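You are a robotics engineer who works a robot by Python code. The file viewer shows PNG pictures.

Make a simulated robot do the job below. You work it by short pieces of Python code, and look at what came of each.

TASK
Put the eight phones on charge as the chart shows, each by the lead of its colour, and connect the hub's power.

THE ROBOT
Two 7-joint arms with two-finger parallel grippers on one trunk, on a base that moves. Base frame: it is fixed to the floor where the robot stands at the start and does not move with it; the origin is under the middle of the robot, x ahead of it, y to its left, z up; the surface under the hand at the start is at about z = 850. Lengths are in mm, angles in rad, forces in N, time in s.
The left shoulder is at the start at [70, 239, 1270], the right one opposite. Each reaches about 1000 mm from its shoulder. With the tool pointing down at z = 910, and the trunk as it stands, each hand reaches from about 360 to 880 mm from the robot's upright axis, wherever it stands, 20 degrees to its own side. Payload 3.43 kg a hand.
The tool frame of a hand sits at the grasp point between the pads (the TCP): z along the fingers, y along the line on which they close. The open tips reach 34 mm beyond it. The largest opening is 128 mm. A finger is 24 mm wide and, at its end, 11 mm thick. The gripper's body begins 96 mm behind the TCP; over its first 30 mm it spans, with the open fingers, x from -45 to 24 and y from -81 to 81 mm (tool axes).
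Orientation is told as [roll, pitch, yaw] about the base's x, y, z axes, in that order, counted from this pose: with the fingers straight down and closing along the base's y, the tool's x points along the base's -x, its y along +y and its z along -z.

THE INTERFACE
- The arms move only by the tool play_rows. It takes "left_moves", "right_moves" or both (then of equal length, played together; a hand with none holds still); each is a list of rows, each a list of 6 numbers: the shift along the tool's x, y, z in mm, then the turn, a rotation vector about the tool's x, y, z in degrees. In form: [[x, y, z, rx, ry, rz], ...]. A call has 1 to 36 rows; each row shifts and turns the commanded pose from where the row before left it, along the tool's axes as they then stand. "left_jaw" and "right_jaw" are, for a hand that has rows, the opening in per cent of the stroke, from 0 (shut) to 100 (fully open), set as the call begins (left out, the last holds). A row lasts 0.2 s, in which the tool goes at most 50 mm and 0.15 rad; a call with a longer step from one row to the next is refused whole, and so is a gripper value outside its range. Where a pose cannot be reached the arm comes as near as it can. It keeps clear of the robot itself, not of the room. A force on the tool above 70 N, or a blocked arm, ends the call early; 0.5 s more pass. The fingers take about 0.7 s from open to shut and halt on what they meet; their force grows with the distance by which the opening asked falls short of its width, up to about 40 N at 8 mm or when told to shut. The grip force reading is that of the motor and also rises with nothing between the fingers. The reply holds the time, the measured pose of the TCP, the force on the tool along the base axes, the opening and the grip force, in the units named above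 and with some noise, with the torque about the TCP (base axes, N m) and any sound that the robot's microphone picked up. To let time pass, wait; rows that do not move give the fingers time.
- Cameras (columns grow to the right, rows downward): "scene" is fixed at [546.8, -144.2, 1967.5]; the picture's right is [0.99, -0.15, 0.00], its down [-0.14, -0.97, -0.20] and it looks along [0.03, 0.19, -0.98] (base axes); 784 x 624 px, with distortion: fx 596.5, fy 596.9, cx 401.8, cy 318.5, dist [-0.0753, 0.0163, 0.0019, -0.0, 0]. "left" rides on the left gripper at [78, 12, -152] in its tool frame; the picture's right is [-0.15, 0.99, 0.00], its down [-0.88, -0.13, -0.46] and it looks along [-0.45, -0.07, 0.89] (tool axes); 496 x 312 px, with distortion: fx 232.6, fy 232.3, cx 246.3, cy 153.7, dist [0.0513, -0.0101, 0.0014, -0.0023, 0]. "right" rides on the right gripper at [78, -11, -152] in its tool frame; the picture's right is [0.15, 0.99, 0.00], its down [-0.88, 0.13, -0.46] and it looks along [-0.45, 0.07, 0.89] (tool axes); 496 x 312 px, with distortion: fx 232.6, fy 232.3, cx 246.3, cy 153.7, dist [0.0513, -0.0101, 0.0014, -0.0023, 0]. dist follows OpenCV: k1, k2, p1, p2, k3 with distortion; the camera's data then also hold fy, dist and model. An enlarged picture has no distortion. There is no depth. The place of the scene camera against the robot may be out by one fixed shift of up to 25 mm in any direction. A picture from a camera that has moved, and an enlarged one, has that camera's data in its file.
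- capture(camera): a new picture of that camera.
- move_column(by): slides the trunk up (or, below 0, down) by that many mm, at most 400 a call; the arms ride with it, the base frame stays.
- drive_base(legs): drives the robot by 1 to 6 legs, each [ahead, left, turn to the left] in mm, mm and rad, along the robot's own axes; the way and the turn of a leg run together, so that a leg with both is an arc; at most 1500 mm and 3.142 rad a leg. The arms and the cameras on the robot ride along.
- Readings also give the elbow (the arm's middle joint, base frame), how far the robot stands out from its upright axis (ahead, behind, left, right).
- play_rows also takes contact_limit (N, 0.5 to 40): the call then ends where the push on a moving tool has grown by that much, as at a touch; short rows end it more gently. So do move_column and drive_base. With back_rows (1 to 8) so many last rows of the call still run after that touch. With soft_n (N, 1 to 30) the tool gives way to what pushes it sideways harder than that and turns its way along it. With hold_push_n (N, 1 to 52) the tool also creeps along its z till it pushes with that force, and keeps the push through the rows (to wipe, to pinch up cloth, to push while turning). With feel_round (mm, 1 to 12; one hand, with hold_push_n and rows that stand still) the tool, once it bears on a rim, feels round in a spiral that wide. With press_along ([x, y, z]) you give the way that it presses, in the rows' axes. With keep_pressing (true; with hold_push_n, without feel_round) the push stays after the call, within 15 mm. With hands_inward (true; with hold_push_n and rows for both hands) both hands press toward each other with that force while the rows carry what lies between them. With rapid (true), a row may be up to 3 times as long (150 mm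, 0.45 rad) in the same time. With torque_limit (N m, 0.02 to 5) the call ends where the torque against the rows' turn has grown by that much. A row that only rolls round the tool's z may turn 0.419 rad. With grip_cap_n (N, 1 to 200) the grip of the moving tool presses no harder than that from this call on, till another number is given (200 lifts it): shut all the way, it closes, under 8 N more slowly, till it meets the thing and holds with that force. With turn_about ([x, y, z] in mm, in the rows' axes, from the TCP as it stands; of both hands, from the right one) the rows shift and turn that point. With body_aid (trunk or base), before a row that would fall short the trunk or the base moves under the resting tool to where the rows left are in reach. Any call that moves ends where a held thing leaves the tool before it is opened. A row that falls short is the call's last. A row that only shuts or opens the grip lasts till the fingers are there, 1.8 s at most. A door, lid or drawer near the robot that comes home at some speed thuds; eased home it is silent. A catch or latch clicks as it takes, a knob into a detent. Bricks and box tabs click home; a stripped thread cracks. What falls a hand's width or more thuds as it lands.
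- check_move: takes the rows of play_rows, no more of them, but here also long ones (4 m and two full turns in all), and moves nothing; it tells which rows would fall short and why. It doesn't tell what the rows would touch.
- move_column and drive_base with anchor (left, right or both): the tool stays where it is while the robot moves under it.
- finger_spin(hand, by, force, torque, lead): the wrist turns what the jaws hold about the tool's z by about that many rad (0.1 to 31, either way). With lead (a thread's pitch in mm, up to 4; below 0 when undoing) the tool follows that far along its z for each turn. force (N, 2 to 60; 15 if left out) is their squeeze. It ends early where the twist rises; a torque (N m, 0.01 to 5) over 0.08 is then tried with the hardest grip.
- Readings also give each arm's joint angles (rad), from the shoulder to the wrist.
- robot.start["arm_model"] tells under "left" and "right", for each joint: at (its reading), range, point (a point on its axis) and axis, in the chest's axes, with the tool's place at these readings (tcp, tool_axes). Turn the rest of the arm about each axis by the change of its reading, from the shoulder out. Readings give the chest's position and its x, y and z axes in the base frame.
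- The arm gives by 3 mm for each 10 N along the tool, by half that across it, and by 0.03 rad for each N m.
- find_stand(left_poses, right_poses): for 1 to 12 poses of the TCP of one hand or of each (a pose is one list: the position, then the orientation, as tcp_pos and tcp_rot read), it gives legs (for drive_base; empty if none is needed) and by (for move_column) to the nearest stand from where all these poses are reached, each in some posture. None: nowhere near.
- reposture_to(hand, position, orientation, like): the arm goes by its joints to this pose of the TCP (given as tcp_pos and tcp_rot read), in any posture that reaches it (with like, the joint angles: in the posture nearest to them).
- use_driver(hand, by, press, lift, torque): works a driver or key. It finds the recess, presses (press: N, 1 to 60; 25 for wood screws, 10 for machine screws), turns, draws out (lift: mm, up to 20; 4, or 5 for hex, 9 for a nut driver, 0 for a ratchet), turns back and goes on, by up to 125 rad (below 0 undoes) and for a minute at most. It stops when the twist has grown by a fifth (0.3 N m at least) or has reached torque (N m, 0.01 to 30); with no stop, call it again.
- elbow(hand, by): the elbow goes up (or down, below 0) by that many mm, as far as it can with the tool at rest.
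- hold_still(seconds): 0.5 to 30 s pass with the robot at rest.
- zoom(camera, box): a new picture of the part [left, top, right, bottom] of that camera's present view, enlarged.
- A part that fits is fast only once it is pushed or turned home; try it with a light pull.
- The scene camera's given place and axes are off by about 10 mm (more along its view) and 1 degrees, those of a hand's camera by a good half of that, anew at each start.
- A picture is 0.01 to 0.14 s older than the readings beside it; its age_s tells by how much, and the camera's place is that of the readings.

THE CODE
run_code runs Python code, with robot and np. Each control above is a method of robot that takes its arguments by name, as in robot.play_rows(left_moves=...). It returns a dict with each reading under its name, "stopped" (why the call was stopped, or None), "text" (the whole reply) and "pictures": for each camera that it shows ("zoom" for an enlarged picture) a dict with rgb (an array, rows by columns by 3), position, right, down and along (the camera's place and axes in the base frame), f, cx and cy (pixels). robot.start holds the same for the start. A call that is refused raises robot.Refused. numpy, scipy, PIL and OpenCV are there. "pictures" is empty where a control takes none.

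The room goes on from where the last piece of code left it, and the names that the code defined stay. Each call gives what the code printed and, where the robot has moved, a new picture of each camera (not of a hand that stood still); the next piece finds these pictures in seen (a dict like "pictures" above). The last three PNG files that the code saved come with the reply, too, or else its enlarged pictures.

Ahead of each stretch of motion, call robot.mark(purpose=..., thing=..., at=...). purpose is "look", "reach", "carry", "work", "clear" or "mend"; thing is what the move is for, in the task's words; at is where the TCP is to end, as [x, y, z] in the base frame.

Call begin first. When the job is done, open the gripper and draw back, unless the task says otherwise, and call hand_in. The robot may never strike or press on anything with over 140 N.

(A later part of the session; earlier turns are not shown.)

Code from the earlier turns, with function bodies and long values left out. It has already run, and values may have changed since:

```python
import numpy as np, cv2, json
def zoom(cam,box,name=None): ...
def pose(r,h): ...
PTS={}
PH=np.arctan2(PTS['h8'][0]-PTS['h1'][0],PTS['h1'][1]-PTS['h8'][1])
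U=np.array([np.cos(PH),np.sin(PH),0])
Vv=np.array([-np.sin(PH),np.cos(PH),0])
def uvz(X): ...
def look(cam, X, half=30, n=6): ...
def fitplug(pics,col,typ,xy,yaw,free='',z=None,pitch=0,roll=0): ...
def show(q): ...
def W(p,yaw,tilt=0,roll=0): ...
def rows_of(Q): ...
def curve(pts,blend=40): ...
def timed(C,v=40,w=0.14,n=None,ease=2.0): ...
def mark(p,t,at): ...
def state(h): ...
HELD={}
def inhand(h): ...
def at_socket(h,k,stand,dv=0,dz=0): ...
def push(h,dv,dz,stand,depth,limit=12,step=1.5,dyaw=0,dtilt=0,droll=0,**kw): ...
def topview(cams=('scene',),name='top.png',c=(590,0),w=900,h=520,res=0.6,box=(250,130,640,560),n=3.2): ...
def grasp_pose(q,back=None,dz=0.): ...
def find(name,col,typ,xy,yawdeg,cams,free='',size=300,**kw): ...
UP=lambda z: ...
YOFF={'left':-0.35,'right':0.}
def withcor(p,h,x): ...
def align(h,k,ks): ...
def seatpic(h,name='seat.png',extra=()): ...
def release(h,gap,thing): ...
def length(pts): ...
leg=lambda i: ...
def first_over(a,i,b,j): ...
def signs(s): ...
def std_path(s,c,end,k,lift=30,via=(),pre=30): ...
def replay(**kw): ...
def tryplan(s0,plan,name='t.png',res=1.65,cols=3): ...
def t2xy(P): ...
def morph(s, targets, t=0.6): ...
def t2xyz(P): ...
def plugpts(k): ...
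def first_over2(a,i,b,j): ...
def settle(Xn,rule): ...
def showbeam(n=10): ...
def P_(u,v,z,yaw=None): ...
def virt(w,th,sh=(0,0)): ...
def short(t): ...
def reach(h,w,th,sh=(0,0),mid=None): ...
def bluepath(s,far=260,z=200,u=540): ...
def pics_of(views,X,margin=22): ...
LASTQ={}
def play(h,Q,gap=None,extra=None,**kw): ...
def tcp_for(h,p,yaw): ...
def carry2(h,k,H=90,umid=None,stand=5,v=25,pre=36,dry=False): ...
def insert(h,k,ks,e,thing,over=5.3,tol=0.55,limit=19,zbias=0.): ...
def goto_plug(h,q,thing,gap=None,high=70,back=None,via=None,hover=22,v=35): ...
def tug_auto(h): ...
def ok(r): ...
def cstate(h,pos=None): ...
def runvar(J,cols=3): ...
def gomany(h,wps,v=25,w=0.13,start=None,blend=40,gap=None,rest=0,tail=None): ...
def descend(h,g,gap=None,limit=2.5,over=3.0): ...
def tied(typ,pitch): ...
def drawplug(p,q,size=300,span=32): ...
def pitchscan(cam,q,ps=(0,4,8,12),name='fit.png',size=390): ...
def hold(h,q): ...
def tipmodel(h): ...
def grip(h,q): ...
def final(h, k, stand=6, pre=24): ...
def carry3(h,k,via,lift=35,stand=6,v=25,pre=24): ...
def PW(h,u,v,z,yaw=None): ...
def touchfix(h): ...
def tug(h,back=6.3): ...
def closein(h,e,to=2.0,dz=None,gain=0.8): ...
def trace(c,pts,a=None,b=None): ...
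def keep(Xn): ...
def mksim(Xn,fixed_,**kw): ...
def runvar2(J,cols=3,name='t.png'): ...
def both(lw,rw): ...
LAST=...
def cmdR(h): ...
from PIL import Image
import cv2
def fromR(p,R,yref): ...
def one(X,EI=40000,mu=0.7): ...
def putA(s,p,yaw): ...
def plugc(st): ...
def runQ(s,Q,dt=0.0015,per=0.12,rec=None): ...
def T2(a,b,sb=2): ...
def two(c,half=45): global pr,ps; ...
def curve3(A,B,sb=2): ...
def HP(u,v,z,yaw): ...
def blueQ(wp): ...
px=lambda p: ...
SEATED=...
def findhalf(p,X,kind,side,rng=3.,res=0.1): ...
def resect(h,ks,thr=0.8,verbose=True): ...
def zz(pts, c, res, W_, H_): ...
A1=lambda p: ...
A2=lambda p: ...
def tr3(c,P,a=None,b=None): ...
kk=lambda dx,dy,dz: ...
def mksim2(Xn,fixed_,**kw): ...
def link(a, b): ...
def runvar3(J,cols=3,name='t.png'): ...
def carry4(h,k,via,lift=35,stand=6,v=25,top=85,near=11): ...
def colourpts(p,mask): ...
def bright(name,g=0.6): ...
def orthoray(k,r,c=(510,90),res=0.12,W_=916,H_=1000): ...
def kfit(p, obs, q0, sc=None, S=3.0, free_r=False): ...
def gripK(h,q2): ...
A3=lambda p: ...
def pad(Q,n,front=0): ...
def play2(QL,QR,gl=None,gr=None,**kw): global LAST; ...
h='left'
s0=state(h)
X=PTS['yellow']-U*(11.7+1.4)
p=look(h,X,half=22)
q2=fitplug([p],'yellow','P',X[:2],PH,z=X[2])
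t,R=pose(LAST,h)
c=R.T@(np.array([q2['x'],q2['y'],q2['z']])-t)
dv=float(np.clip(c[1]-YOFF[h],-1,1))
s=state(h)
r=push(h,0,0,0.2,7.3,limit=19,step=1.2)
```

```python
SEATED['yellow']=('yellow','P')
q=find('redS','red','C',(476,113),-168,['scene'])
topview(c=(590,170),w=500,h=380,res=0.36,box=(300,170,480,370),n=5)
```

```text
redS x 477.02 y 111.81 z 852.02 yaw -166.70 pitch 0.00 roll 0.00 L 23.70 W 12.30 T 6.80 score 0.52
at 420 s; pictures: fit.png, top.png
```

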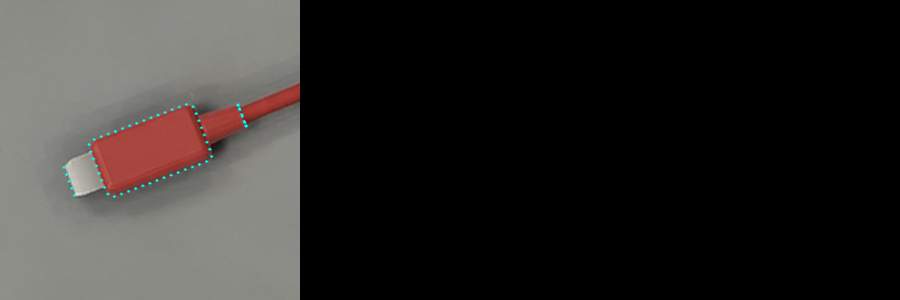

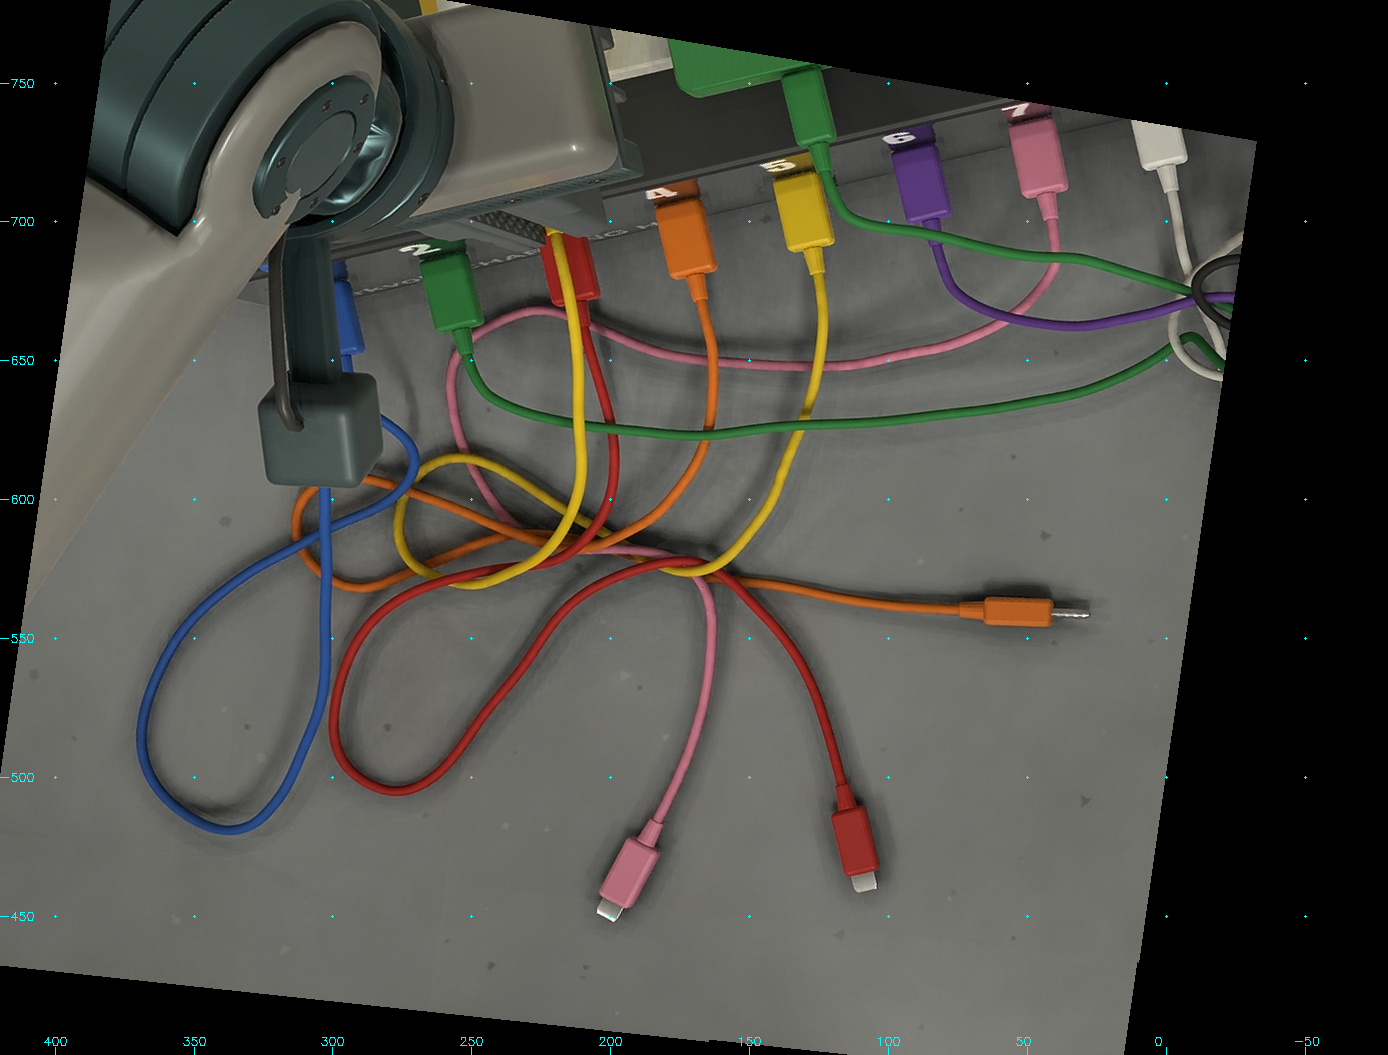

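```python
release(h,22,'yellow lead phone plug')
r=goto_plug(h,q,'red lead phone plug',gap=22)
q=find('redS','red','C',(q['x'],q['y']),np.degrees(q['yaw']),['left'],size=468)
print(grasp_pose(q),state(h))
```

```text
t 420.5 stop None | pos [690.1, 180.8, 1009.6] rot [0.001, -0.001, 0.231] F [-1.1, 0.2, -0.5] M [0.02, -0.02, 0.01] gap 21.8 grip 0.0 | left joints allow a turn about the tool's z of: [3.665, -2.094]
t 426.8 stop None | pos [478.5, 110.8, 906.9] rot [0.005, 0.0, -2.904] F [0.6, -0.4, 0.2] M [-0.05, 0.06, 0.02] gap 21.8 grip 0.1 | left joints allow a turn about the tool's z of: [1.396, -4.712]
   err [-1.59 -1.73  0.4 ] [ 0.31 -0.    0.29]
redS x 476.23 y 111.63 z 852.02 yaw -166.50 pitch 0.00 roll 0.00 L 23.70 W 12.30 T 6.80 score 0.51
[479.29 112.37 884.5   -2.91   0.     0.  ] [478.5  110.8  906.9   -2.9   -0.     0.01]
at 427 s; pictures: scene, left, fit.png
```

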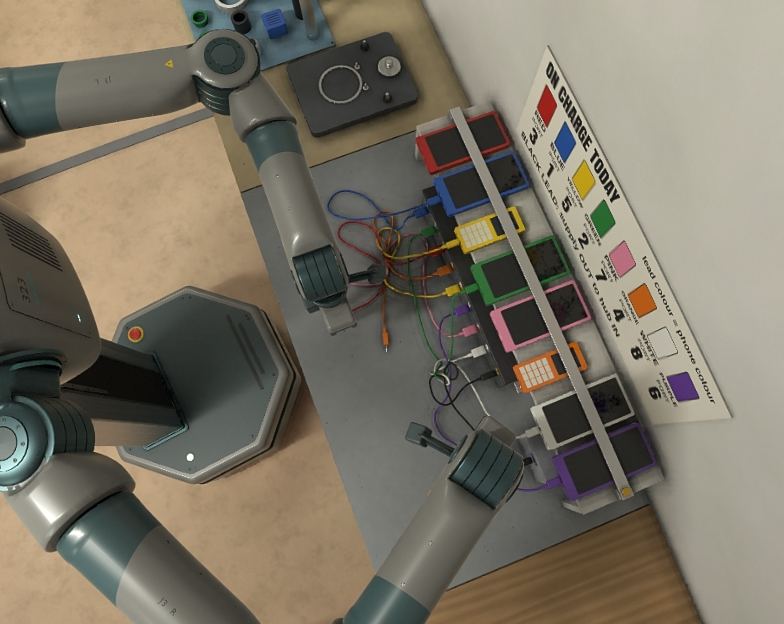

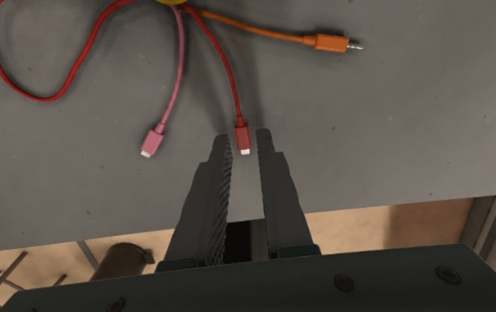

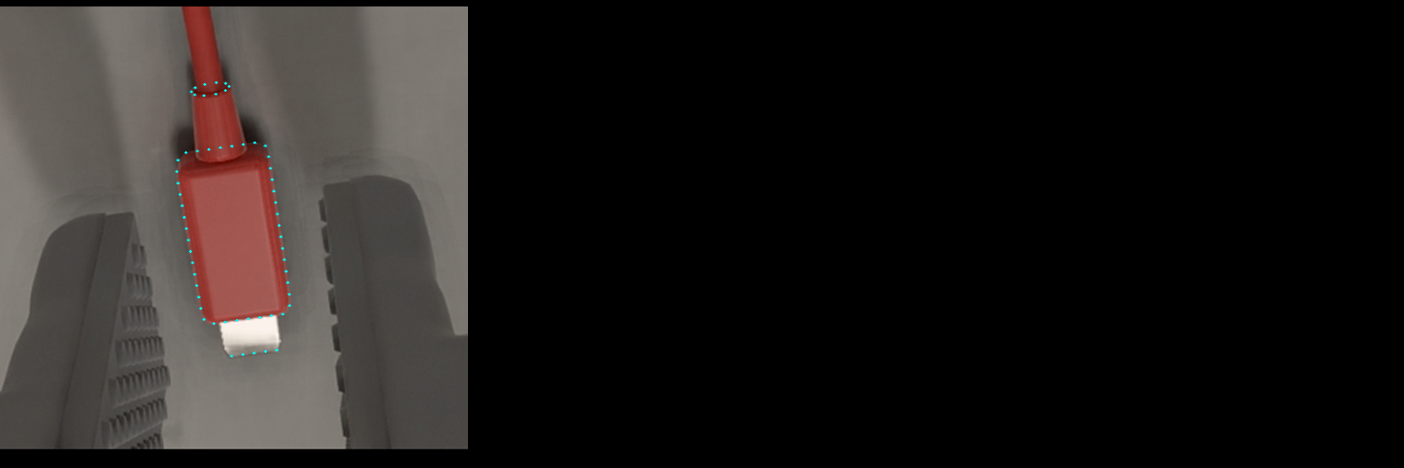

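```python
g=grasp_pose(q)
r=descend(h,g,over=2.0); 
grip(h,q)
if r['stopped']: touchfix(h)
print(HELD[h]['c'])
p=look('scene',[578,180,855],half=45)
im=cv2.resize(p['rgb'],None,fx=1.4,fy=1.4,interpolation=cv2.INTER_CUBIC); Image.fromarray(np.clip(255*(im/255.)**0.75,0,255).astype(np.uint8)).save('x.png')
```

```text
t 429.6 stop stopped in row 10 (left hand): the force on the tool changed by as much as was asked; the commanded pose now lies on the row's line, as far along as the tool got | pos [482.1, 111.3, 885.8] rot [0.005, 0.0, -2.904] F [-0.6, 1.0, -0.1] M [0.02, 0.05, 0.0] gap 21.7 grip 0.1 | left joints allow a turn about the tool's z of: [1.396, -4.887] / stopped in row 10 (left hand): the force on the tool changed by as much as was asked; the commanded pose now lies on the row's line, as far along as the tool got
   err [ 2.81 -1.07  3.25] [ 0.11 -0.    0.29]
before grip x 476.46 y 111.40 z 852.02 yaw -166.18 pitch 0.00 roll 0.00 L 23.70 W 12.30 T 6.80 score 0.45 in tool [-5.45 -1.6  33.77]
t 430.1 stop None | pos [481.0, 112.8, 883.9] rot [0.003, -0.001, -2.904] F [0.2, 0.0, -0.3] M [0.01, 0.02, -0.01] gap 11.2 grip 40.2 | left joints allow a turn about the tool's z of: [1.396, -4.887] / left_mean force: [-0.22, 0.01, -0.35]
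touch fix -1.3999999999999773
[-4.85 -0.35 32.37]
at 430 s; pictures: scene, left, fit.png, x.png
```

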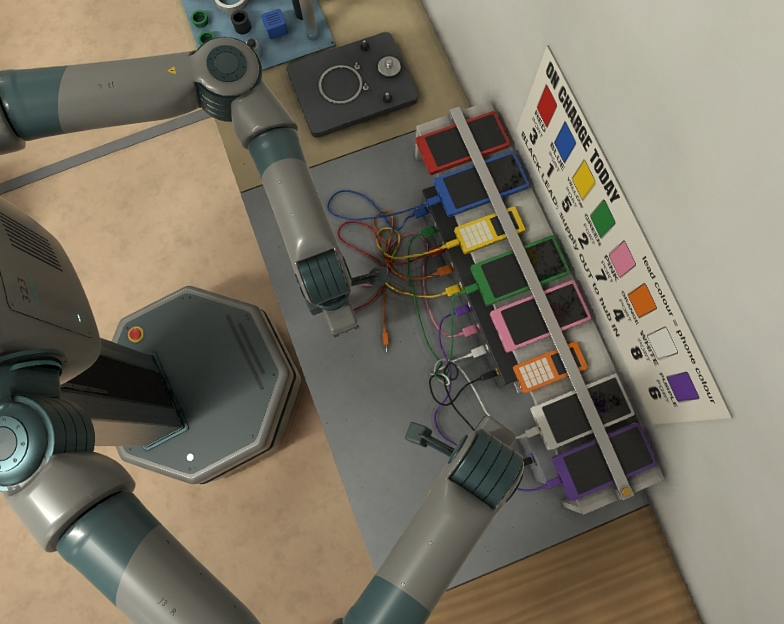

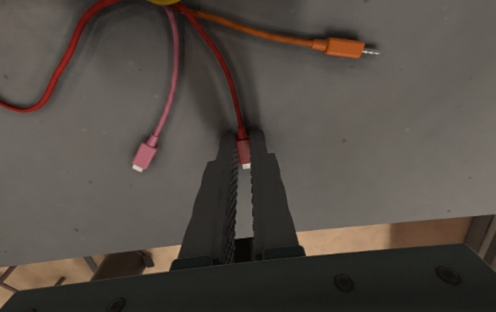

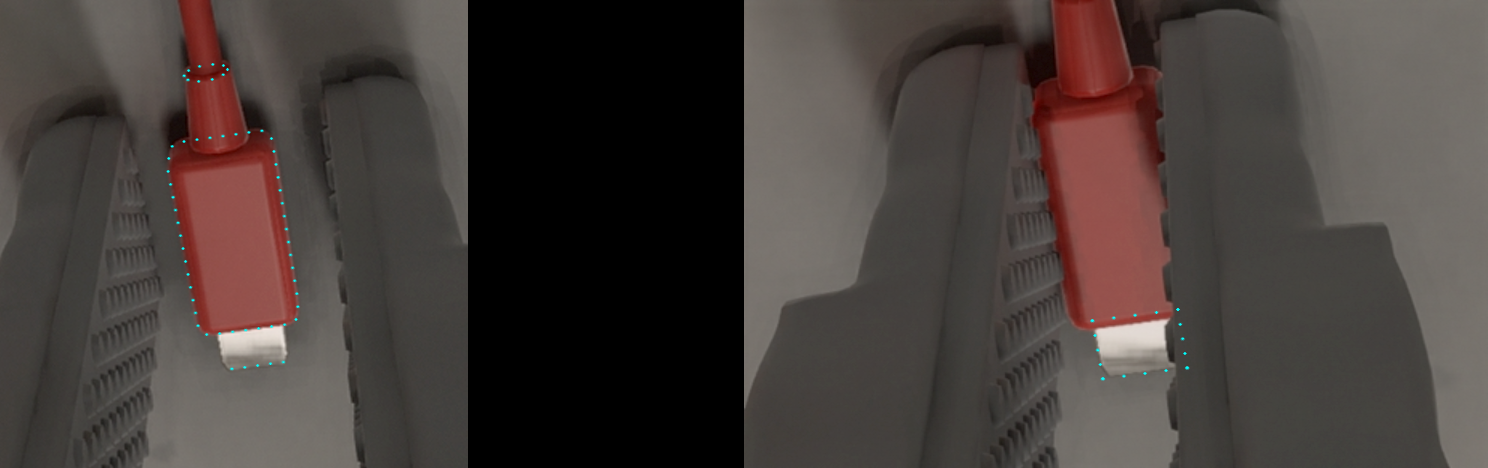

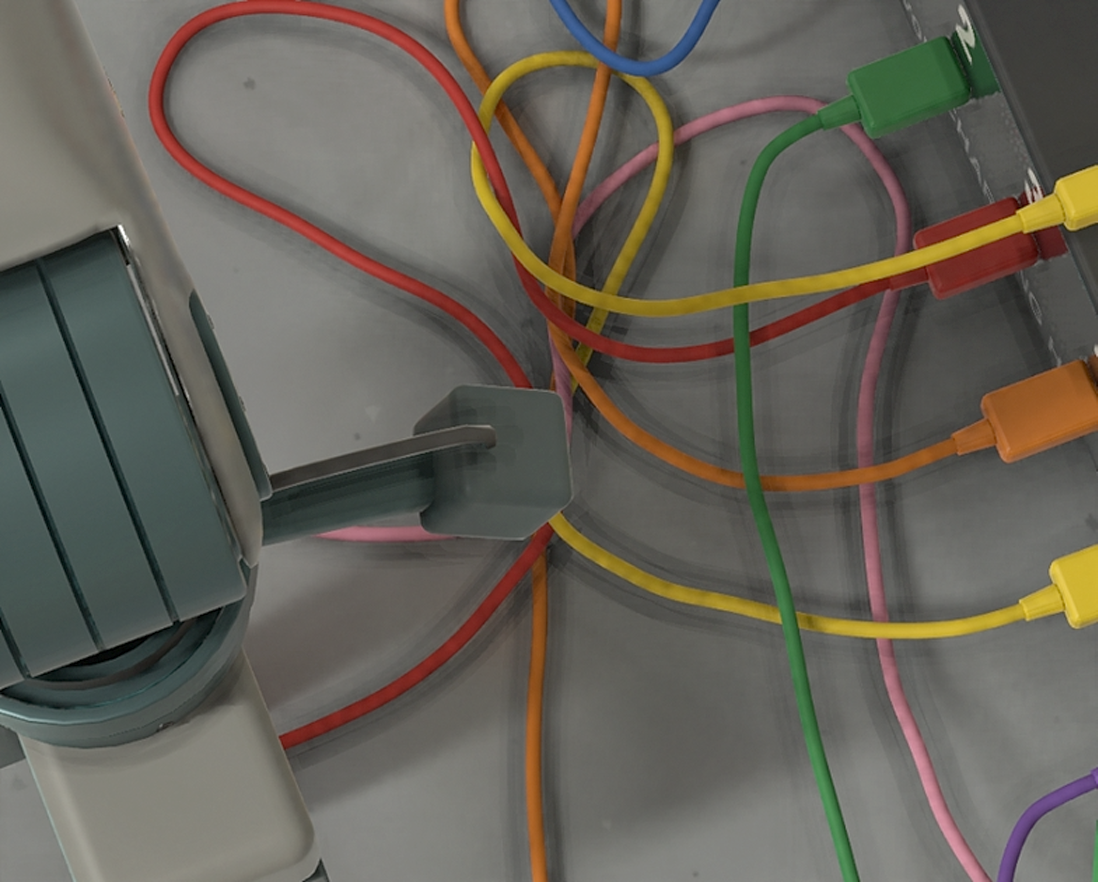

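```python
mark('carry','red lead phone plug',at_socket(h,'red',6))
s=cstate(h); print(uvz(s[:3]))
r=gomany(h,[s+UP(35),PW(h,480,40,120,-115),PW(h,505,115,165,-55)],v=22,start=LASTQ[h],blend=[25,60])
print(uvz(np.array(r[h+'_force'])))
topview(c=(590,170),w=500,h=380,res=0.45,box=(300,170,480,370),n=5)
```

```text
[494.05   1.29 883.9 ]
t 434.6 stop None | pos [461.2, 231.7, 1043.6] rot [0.004, -0.003, -0.958] F [0.4, -1.2, -0.2] M [-0.04, -0.02, 0.0] gap 11.2 grip 40.0 | left joints allow a turn about the tool's z of: [3.316, -2.618]
   err [-2.3   1.48 -2.39] [0.11 0.17 0.23]
[ 0.12 -1.26 -0.2 ]
at 435 s; pictures: scene, left, top.png
```

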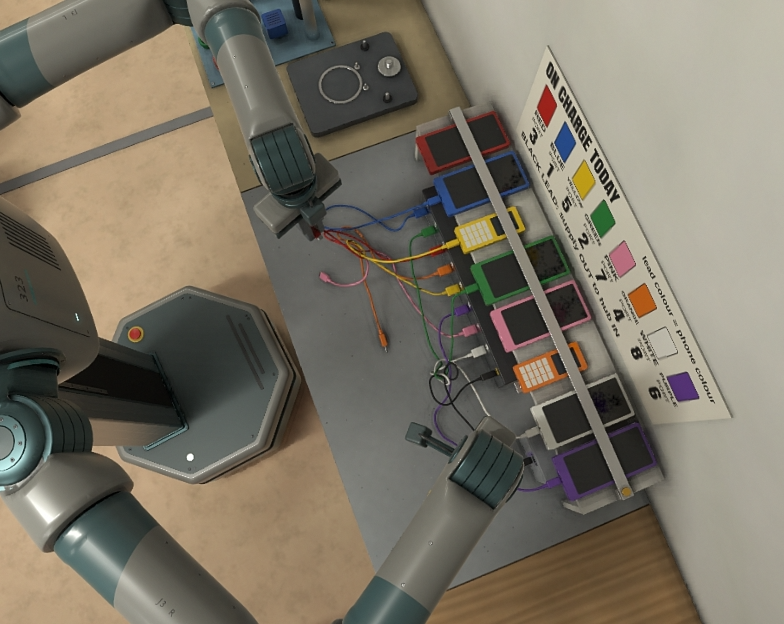

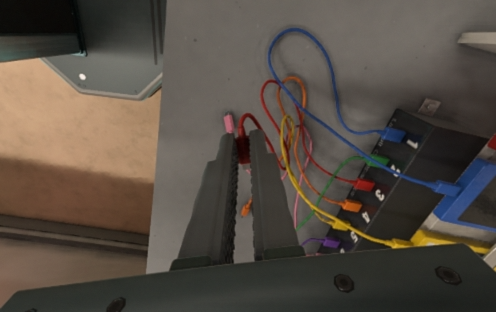

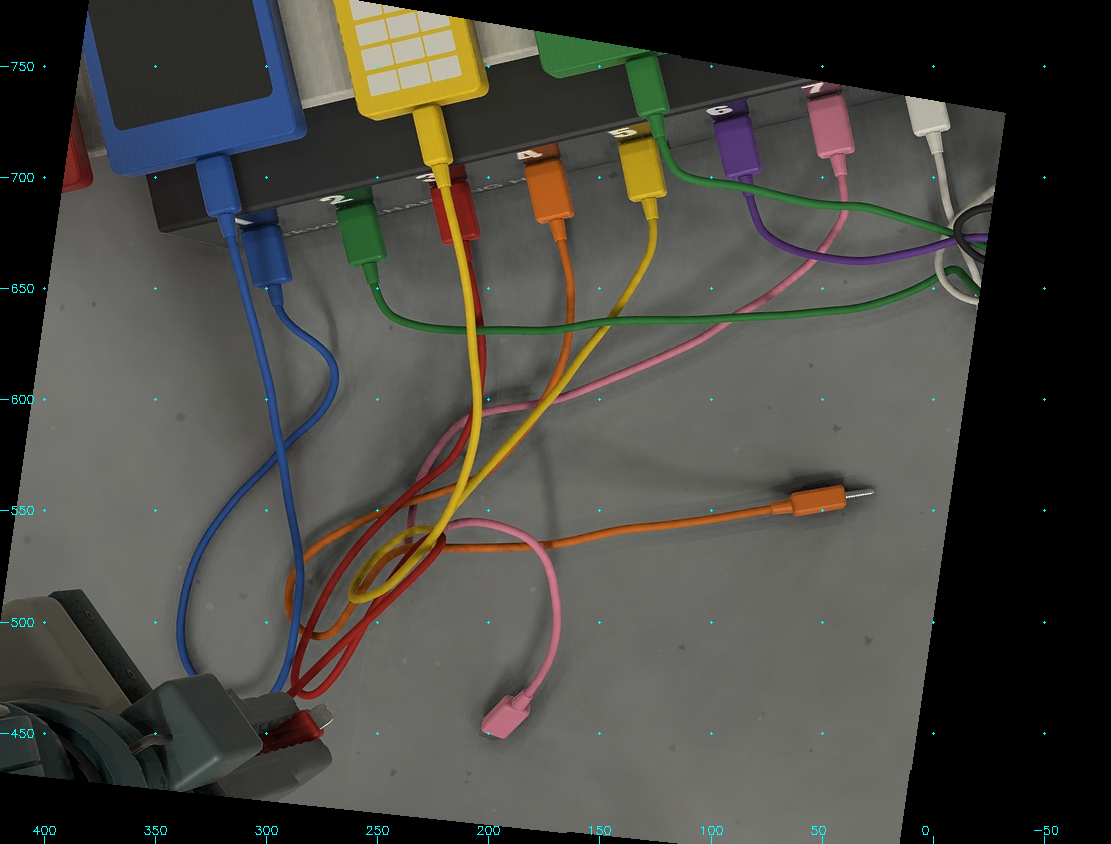

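```python
k='red'
r=gomany(h,[PW(h,590,185,165,-5),at_socket(h,k,40),at_socket(h,k,24)],v=18,start=LASTQ[h],blend=[60,18],tail=final(h,k,6,24))
print(uvz(np.array(r[h+'_force'])))
if r is not None and r['stopped'] is None:
    e=align(h,'red',['red','blue','yellow'])
```

```text
t 438.9 stop None | pos [641.5, 352.1, 1008.4] rot [-0.003, -0.001, 0.233] F [0.5, 0.0, 0.4] M [-0.02, 0.02, -0.01] gap 11.2 grip 39.8 | left joints allow a turn about the tool's z of: [3.84, -2.094]
   err [-2.46  1.45 -3.82] [ 0.3   0.06 -0.17]
[ 0.49 -0.11  0.4 ]
  port red [ 0.   -0.4   0.95] 0.77
  plug blue [ 0.7  -0.43  0.  ] yaw -0.3 score 0.37
  plug yellow [0.1  0.18 0.  ] yaw -3.5 score 0.24
resect ['red', 'blue'] shift [-0.67  0.49  0.05] rot [ 0.    0.   -0.02] res [ 0.2  0.  -0.3 -0.1]
tip-socket [-8.7   2.48 -3.75] raw [-8.03  1.99 -3.79] lift 122.60000000000002 yaw,tilt,roll err [ 0.3   0.06 -0.17]
at 439 s; pictures: scene, left, align.png
```

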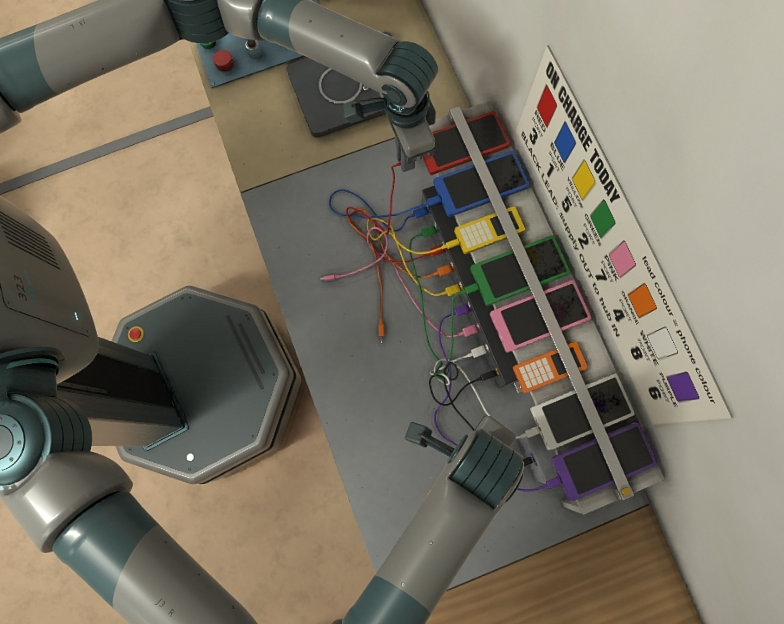

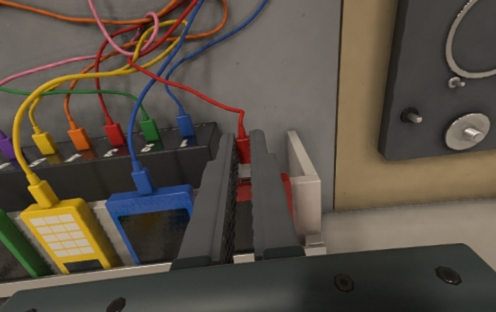

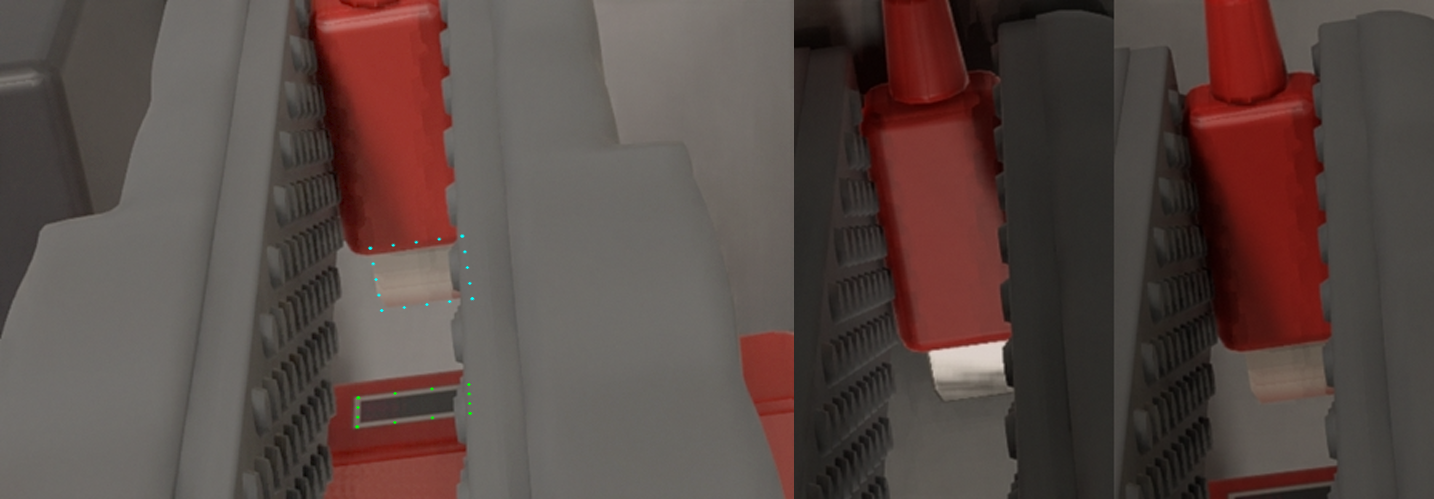

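```python
mark('work','red lead phone plug',at_socket(h,'red',-6.6))
closein(h,e,to=3.0,gain=0.95)
e=align(h,'red',['red','blue'])
```

```text
t 440.0 stop None | pos [647.5, 351.1, 1012.5] rot [-0.005, -0.001, 0.233] F [0.2, 0.1, 0.4] M [0.0, 0.01, 0.01] gap 11.2 grip 39.3 | left joints allow a turn about the tool's z of: [3.84, -2.094]
   err [-0.08  0.    0.54] [ 0.    0.   -0.11]
  port red [ 0.   -0.4   1.05] 0.75
  plug blue [ 0.8  -0.84  0.  ] yaw -0.2 score 0.39
resect ['red', 'blue'] shift [-0.4   0.45 -0.42] rot [ 0.04  0.02 -0.03] res [-0.1  0.1  0.3 -0.5]
tip-socket [-2.81  0.06 -0.12] raw [-2.41 -0.4   0.31] lift 126.70000000000005 yaw,tilt,roll err [ 0.3   0.06 -0.29]
at 440 s; pictures: scene, left, align.png
```

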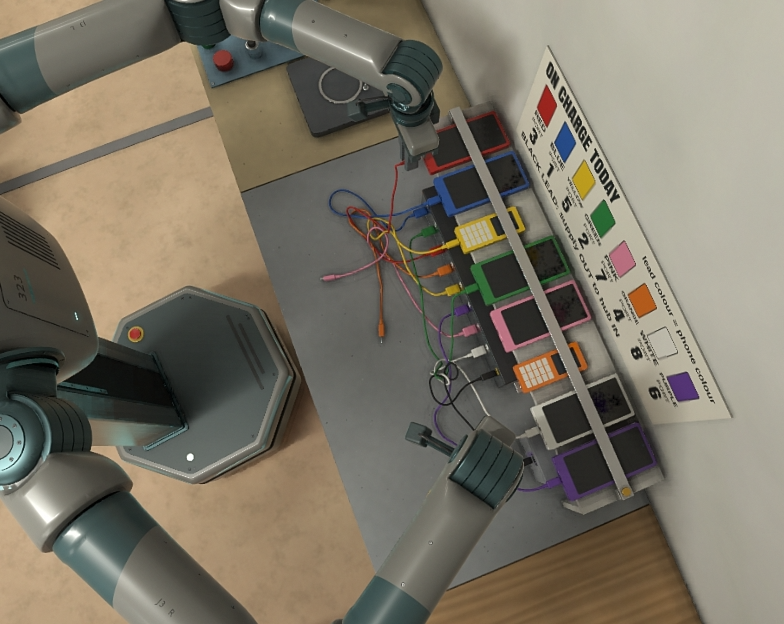

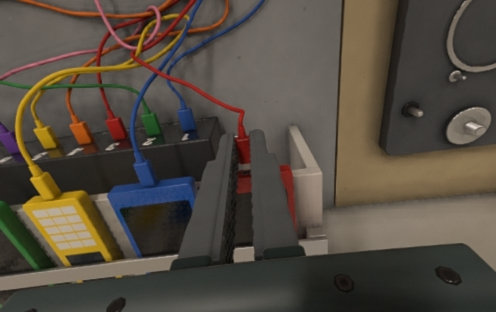

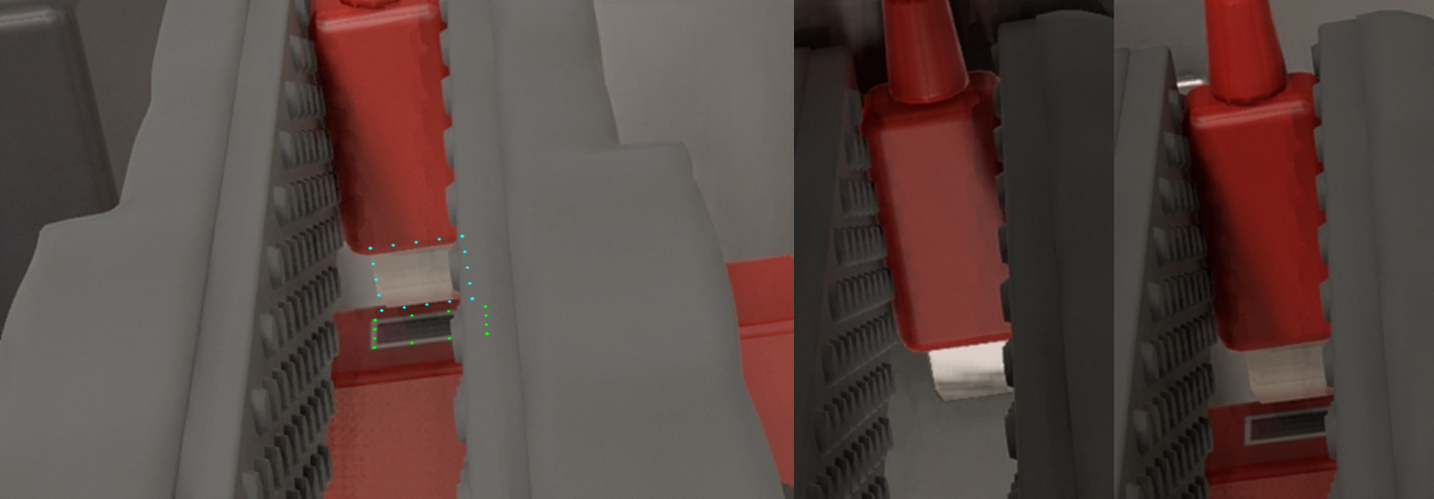

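```python
r=insert(h,'red',['red','blue'],e,'red lead phone plug',over=6.0)
if ok(r): tug_auto(h)
```

```text
t 443.0 stop None | pos [658.0, 355.1, 1012.5] rot [-0.001, 0.014, 0.23] F [-10.1, -2.2, -2.6] M [-0.12, 0.37, -0.01] gap 11.0 grip 40.0 | left joints allow a turn about the tool's z of: [3.665, -2.269] / heard: snap
   err [-4.53  0.58 -0.12] [-0.17 -0.86  0.23]
   moved [11.13  1.53  0.  ] F [-10.34   0.14  -2.6 ]
t 444.2 stop None | pos [657.0, 354.2, 1010.5] rot [-0.006, -0.005, 0.229] F [6.5, -1.4, -4.4] M [-0.06, -0.13, -0.08] gap 11.0 grip 40.3 | left joints allow a turn about the tool's z of: [3.84, -2.094] / left_mean force: [6.72, -1.55, -4.03]
   err [ 5.42  0.59 -2.  ] [-0.06  1.09 -0.29]
   moved [-1.18 -0.65 -2.  ] pull [ 6.2  -3.03 -4.03]
at 444 s; pictures: scene, left, seat.png
```

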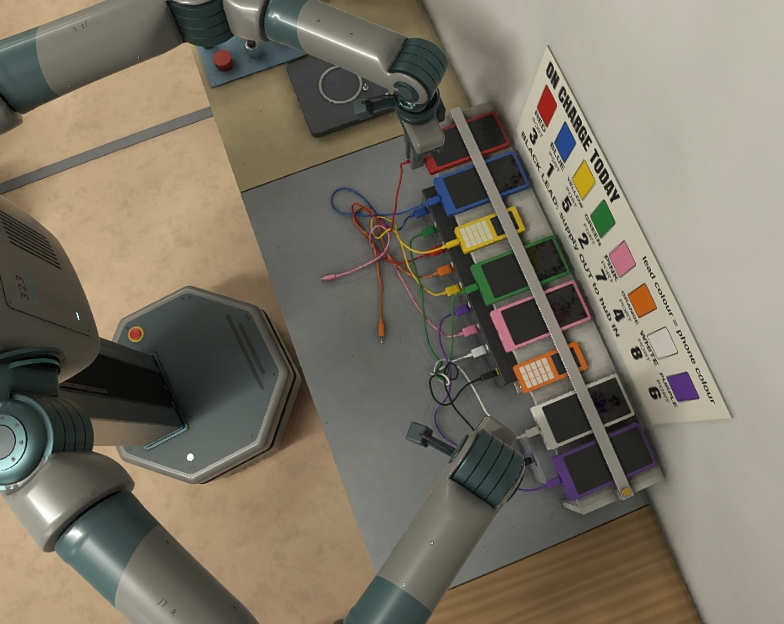

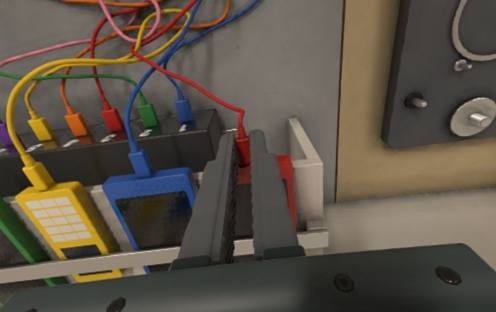

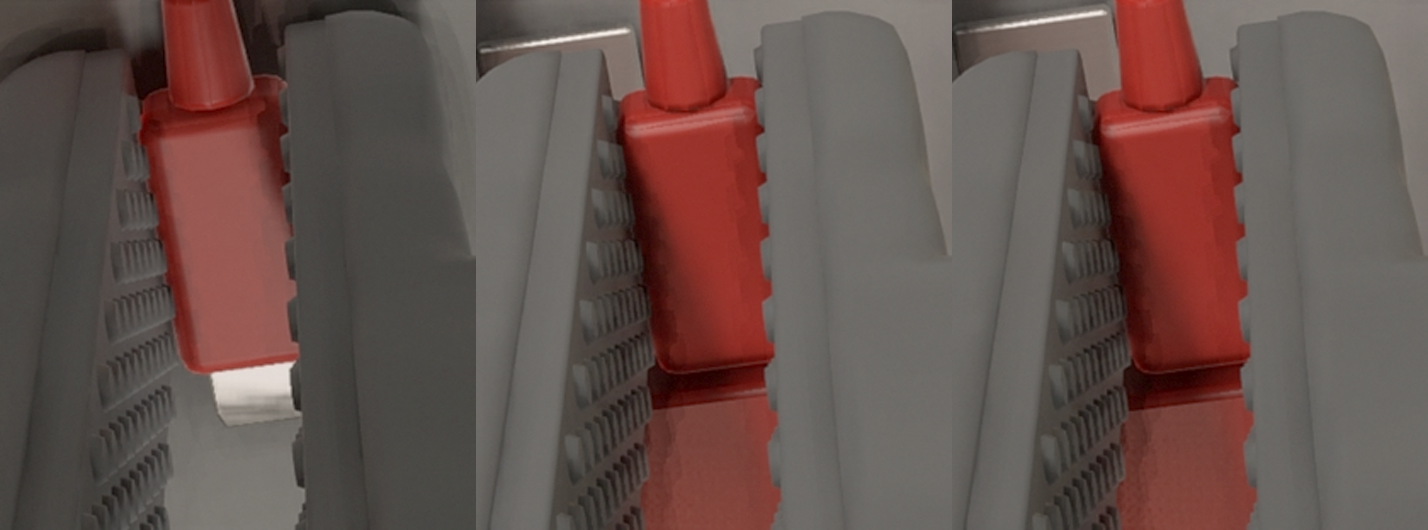

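```python
SEATED['red']=('red','C')
mark('clear','red lead phone plug',state(h)+UP(30))
s=state(h)
r=play(h,np.array([s,s+W(2*U,0),s+W(2*U+UP(0.5)[:3],0)]),gap=22)
topview(c=(580,190),w=420,h=330,res=0.3,box=(300,170,480,370),n=6)
p=zoom('left',[0,0,290,180]); Image.fromarray(np.clip(255*(cv2.resize(p['rgb'],None,fx=2.5,fy=2.5,interpolation=cv2.INTER_CUBIC)/255.)**0.75,0,255).astype(np.uint8)).save('x.png')
```

```text
t 445.6 stop None | pos [657.2, 355.3, 1013.9] rot [-0.005, -0.004, 0.23] F [0.1, 0.7, 0.2] M [0.03, 0.02, 0.02] gap 22.3 grip 0.0 | left joints allow a turn about the tool's z of: [3.665, -2.094]
   err [-1.75  0.65  2.9 ] [ 0.06 -0.06  0.06]
at 446 s; pictures: scene, left, top.png, x.png
```

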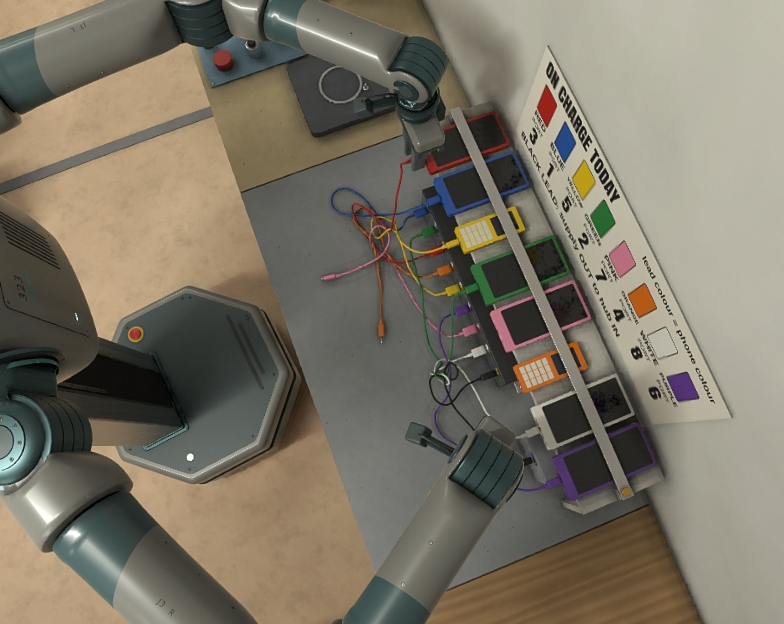

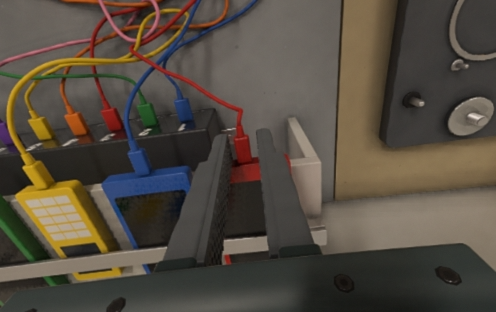

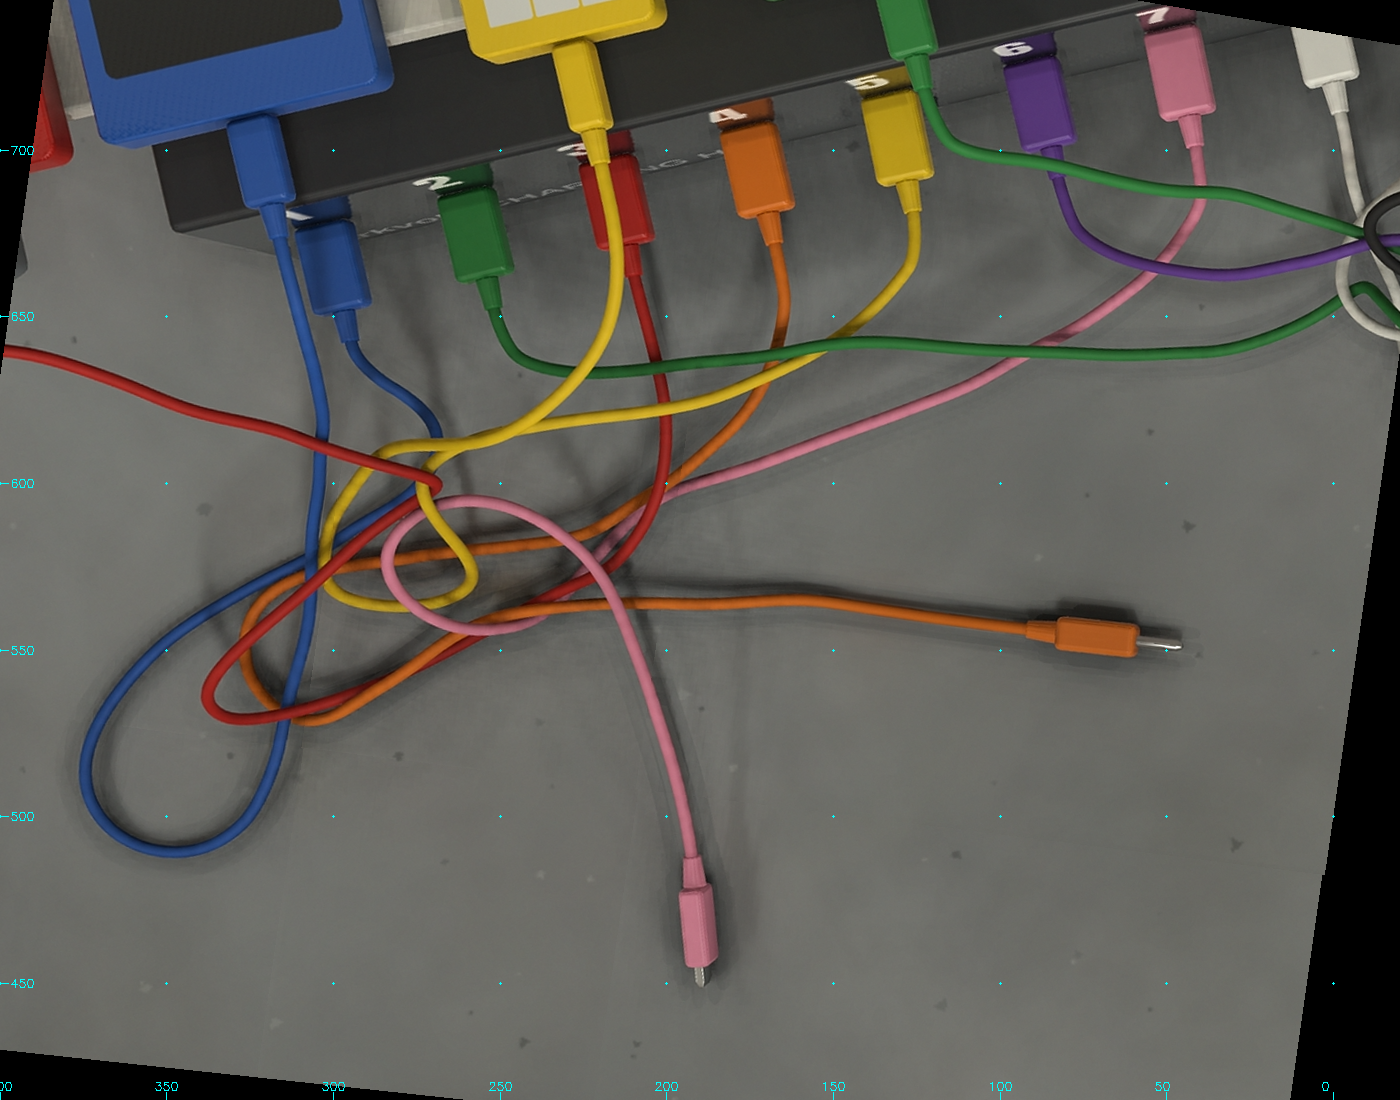

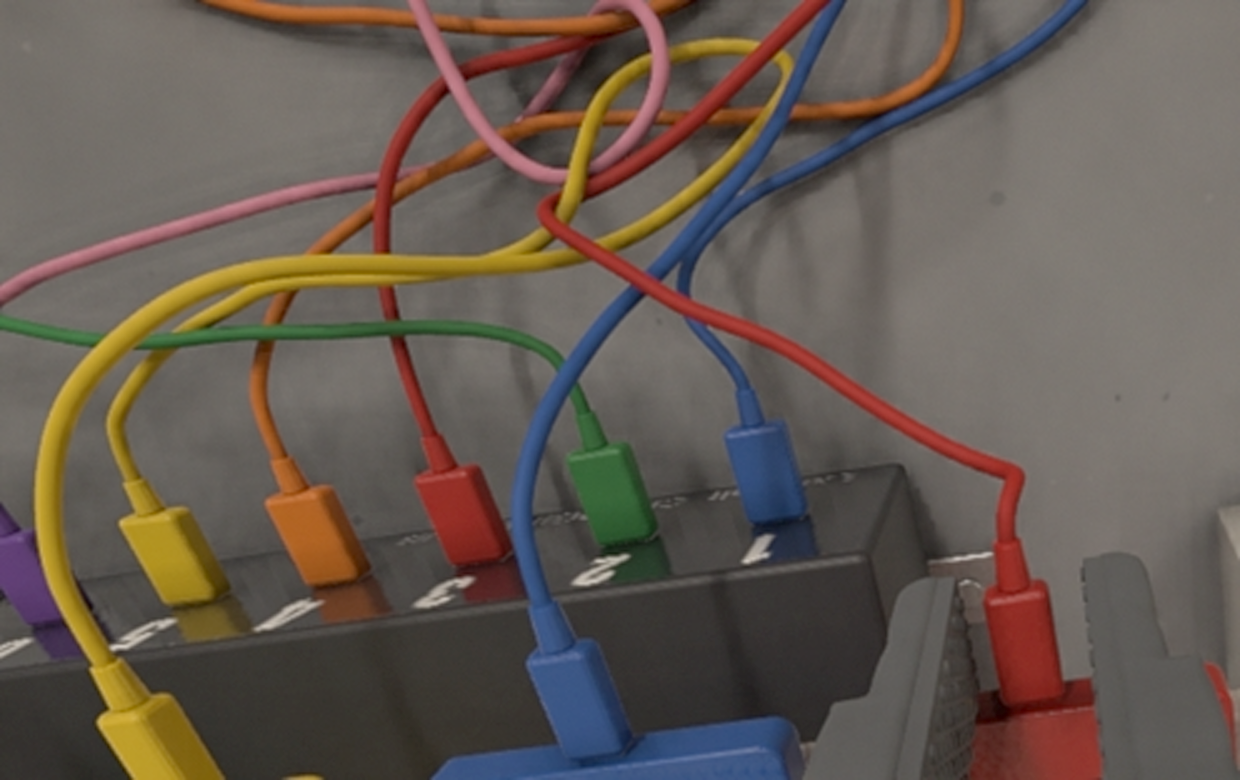

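```python
q=find('orS','orange','P',(554,70),-94,['scene'],size=468)
```

```text
orS x 554.04 y 70.55 z 853.62 yaw -96.51 pitch 0.00 roll 0.00 L 23.40 W 10.60 T 10.00 score 0.50
at 446 s; pictures: fit.png
```

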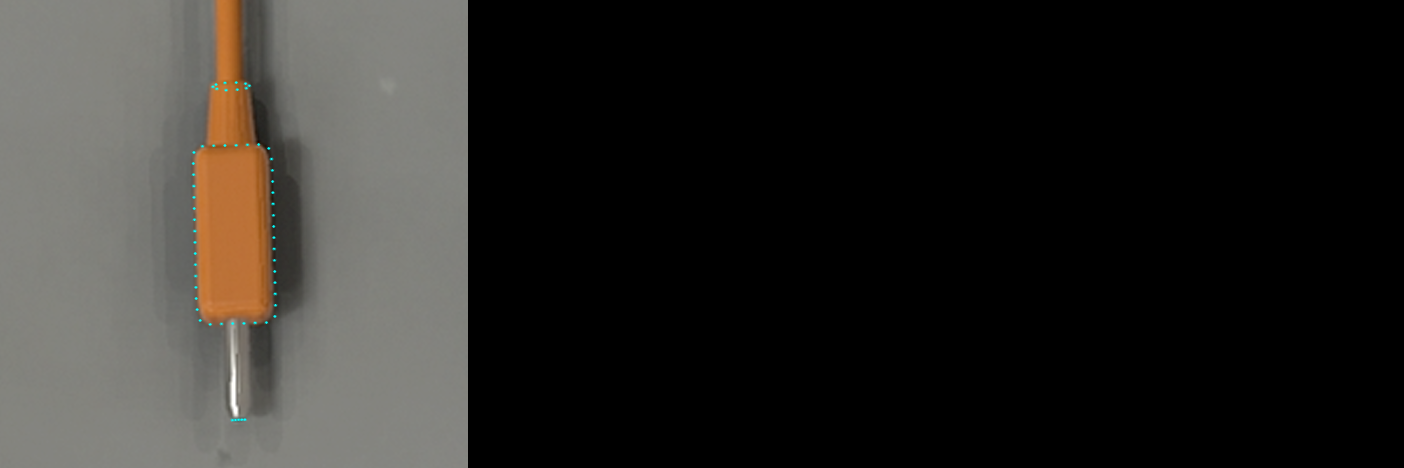

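```python
h='right'; g=grasp_pose(q)
mark('reach','orange lead phone plug',g)
sl=cstate('left'); sr=cstate('right')
CL=curve([sl,sl+UP(32)-W(3*U,0),sl+UP(60)-W(50*U,0),W([455,450,1130],PH)],[12,30]); QL=timed(CL,25,0.13)
w3=g+UP(75); w3[3]-=(g[3]-sr[3])*0.03
CR=curve([sr,W([570,-20,1030],(sr[3]*0.3+g[3]*0.7)),w3,g+UP(22)],[60,35]); QR=timed(CR,25,0.13)
n=max(len(QL),len(QR)); print(len(QL),len(QR))
QL=pad(QL,n); QR=pad(QR,n)
ck=robot.check_move(left_moves=rows_of(QL),right_moves=rows_of(QR))['text']; print(ck)
if 'every row' in ck:
    r=play2(QL,QR,None,20)
    q=find('orS','orange','P',(q['x'],q['y']),np.degrees(q['yaw']),['right'],size=468)
    print(grasp_pose(q),state(h))
```

```text
15 18
every row is in reach
t 450.1 stop None | pos [453.3, 447.4, 1128.1] rot [-0.004, -0.002, 0.23] F [0.5, 0.1, 0.6] M [-0.01, -0.03, -0.02] gap 22.3 grip 0.1 | left joints allow a turn about the tool's z of: [4.189, -1.745] / right joints allow a turn about the tool's z of: [2.967, -2.967]
   err [-1.7 -2.6 -1.9] [ 0.13  0.11 -0.23]
t 450.1 stop None | pos [554.2, 73.5, 905.2] rot [0.0, -0.004, -1.687] F [0.0, -0.4, -0.4] M [-0.01, 0.06, 0.01] gap 20.1 grip 0.1 | left joints allow a turn about the tool's z of: [4.189, -1.745] / right joints allow a turn about the tool's z of: [2.967, -2.967]
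   err [-0.22 -0.32 -1.3 ] [-0.15  0.23  0.  ]
orS x 553.28 y 69.21 z 853.62 yaw -96.07 pitch 0.00 roll 0.00 L 23.40 W 10.60 T 10.00 score 0.49
[553.63  72.49 884.5   -1.68   0.     0.  ] [554.2   73.5  905.2   -1.69   0.     0.  ]
at 450 s; pictures: scene, right, left, fit.png
```

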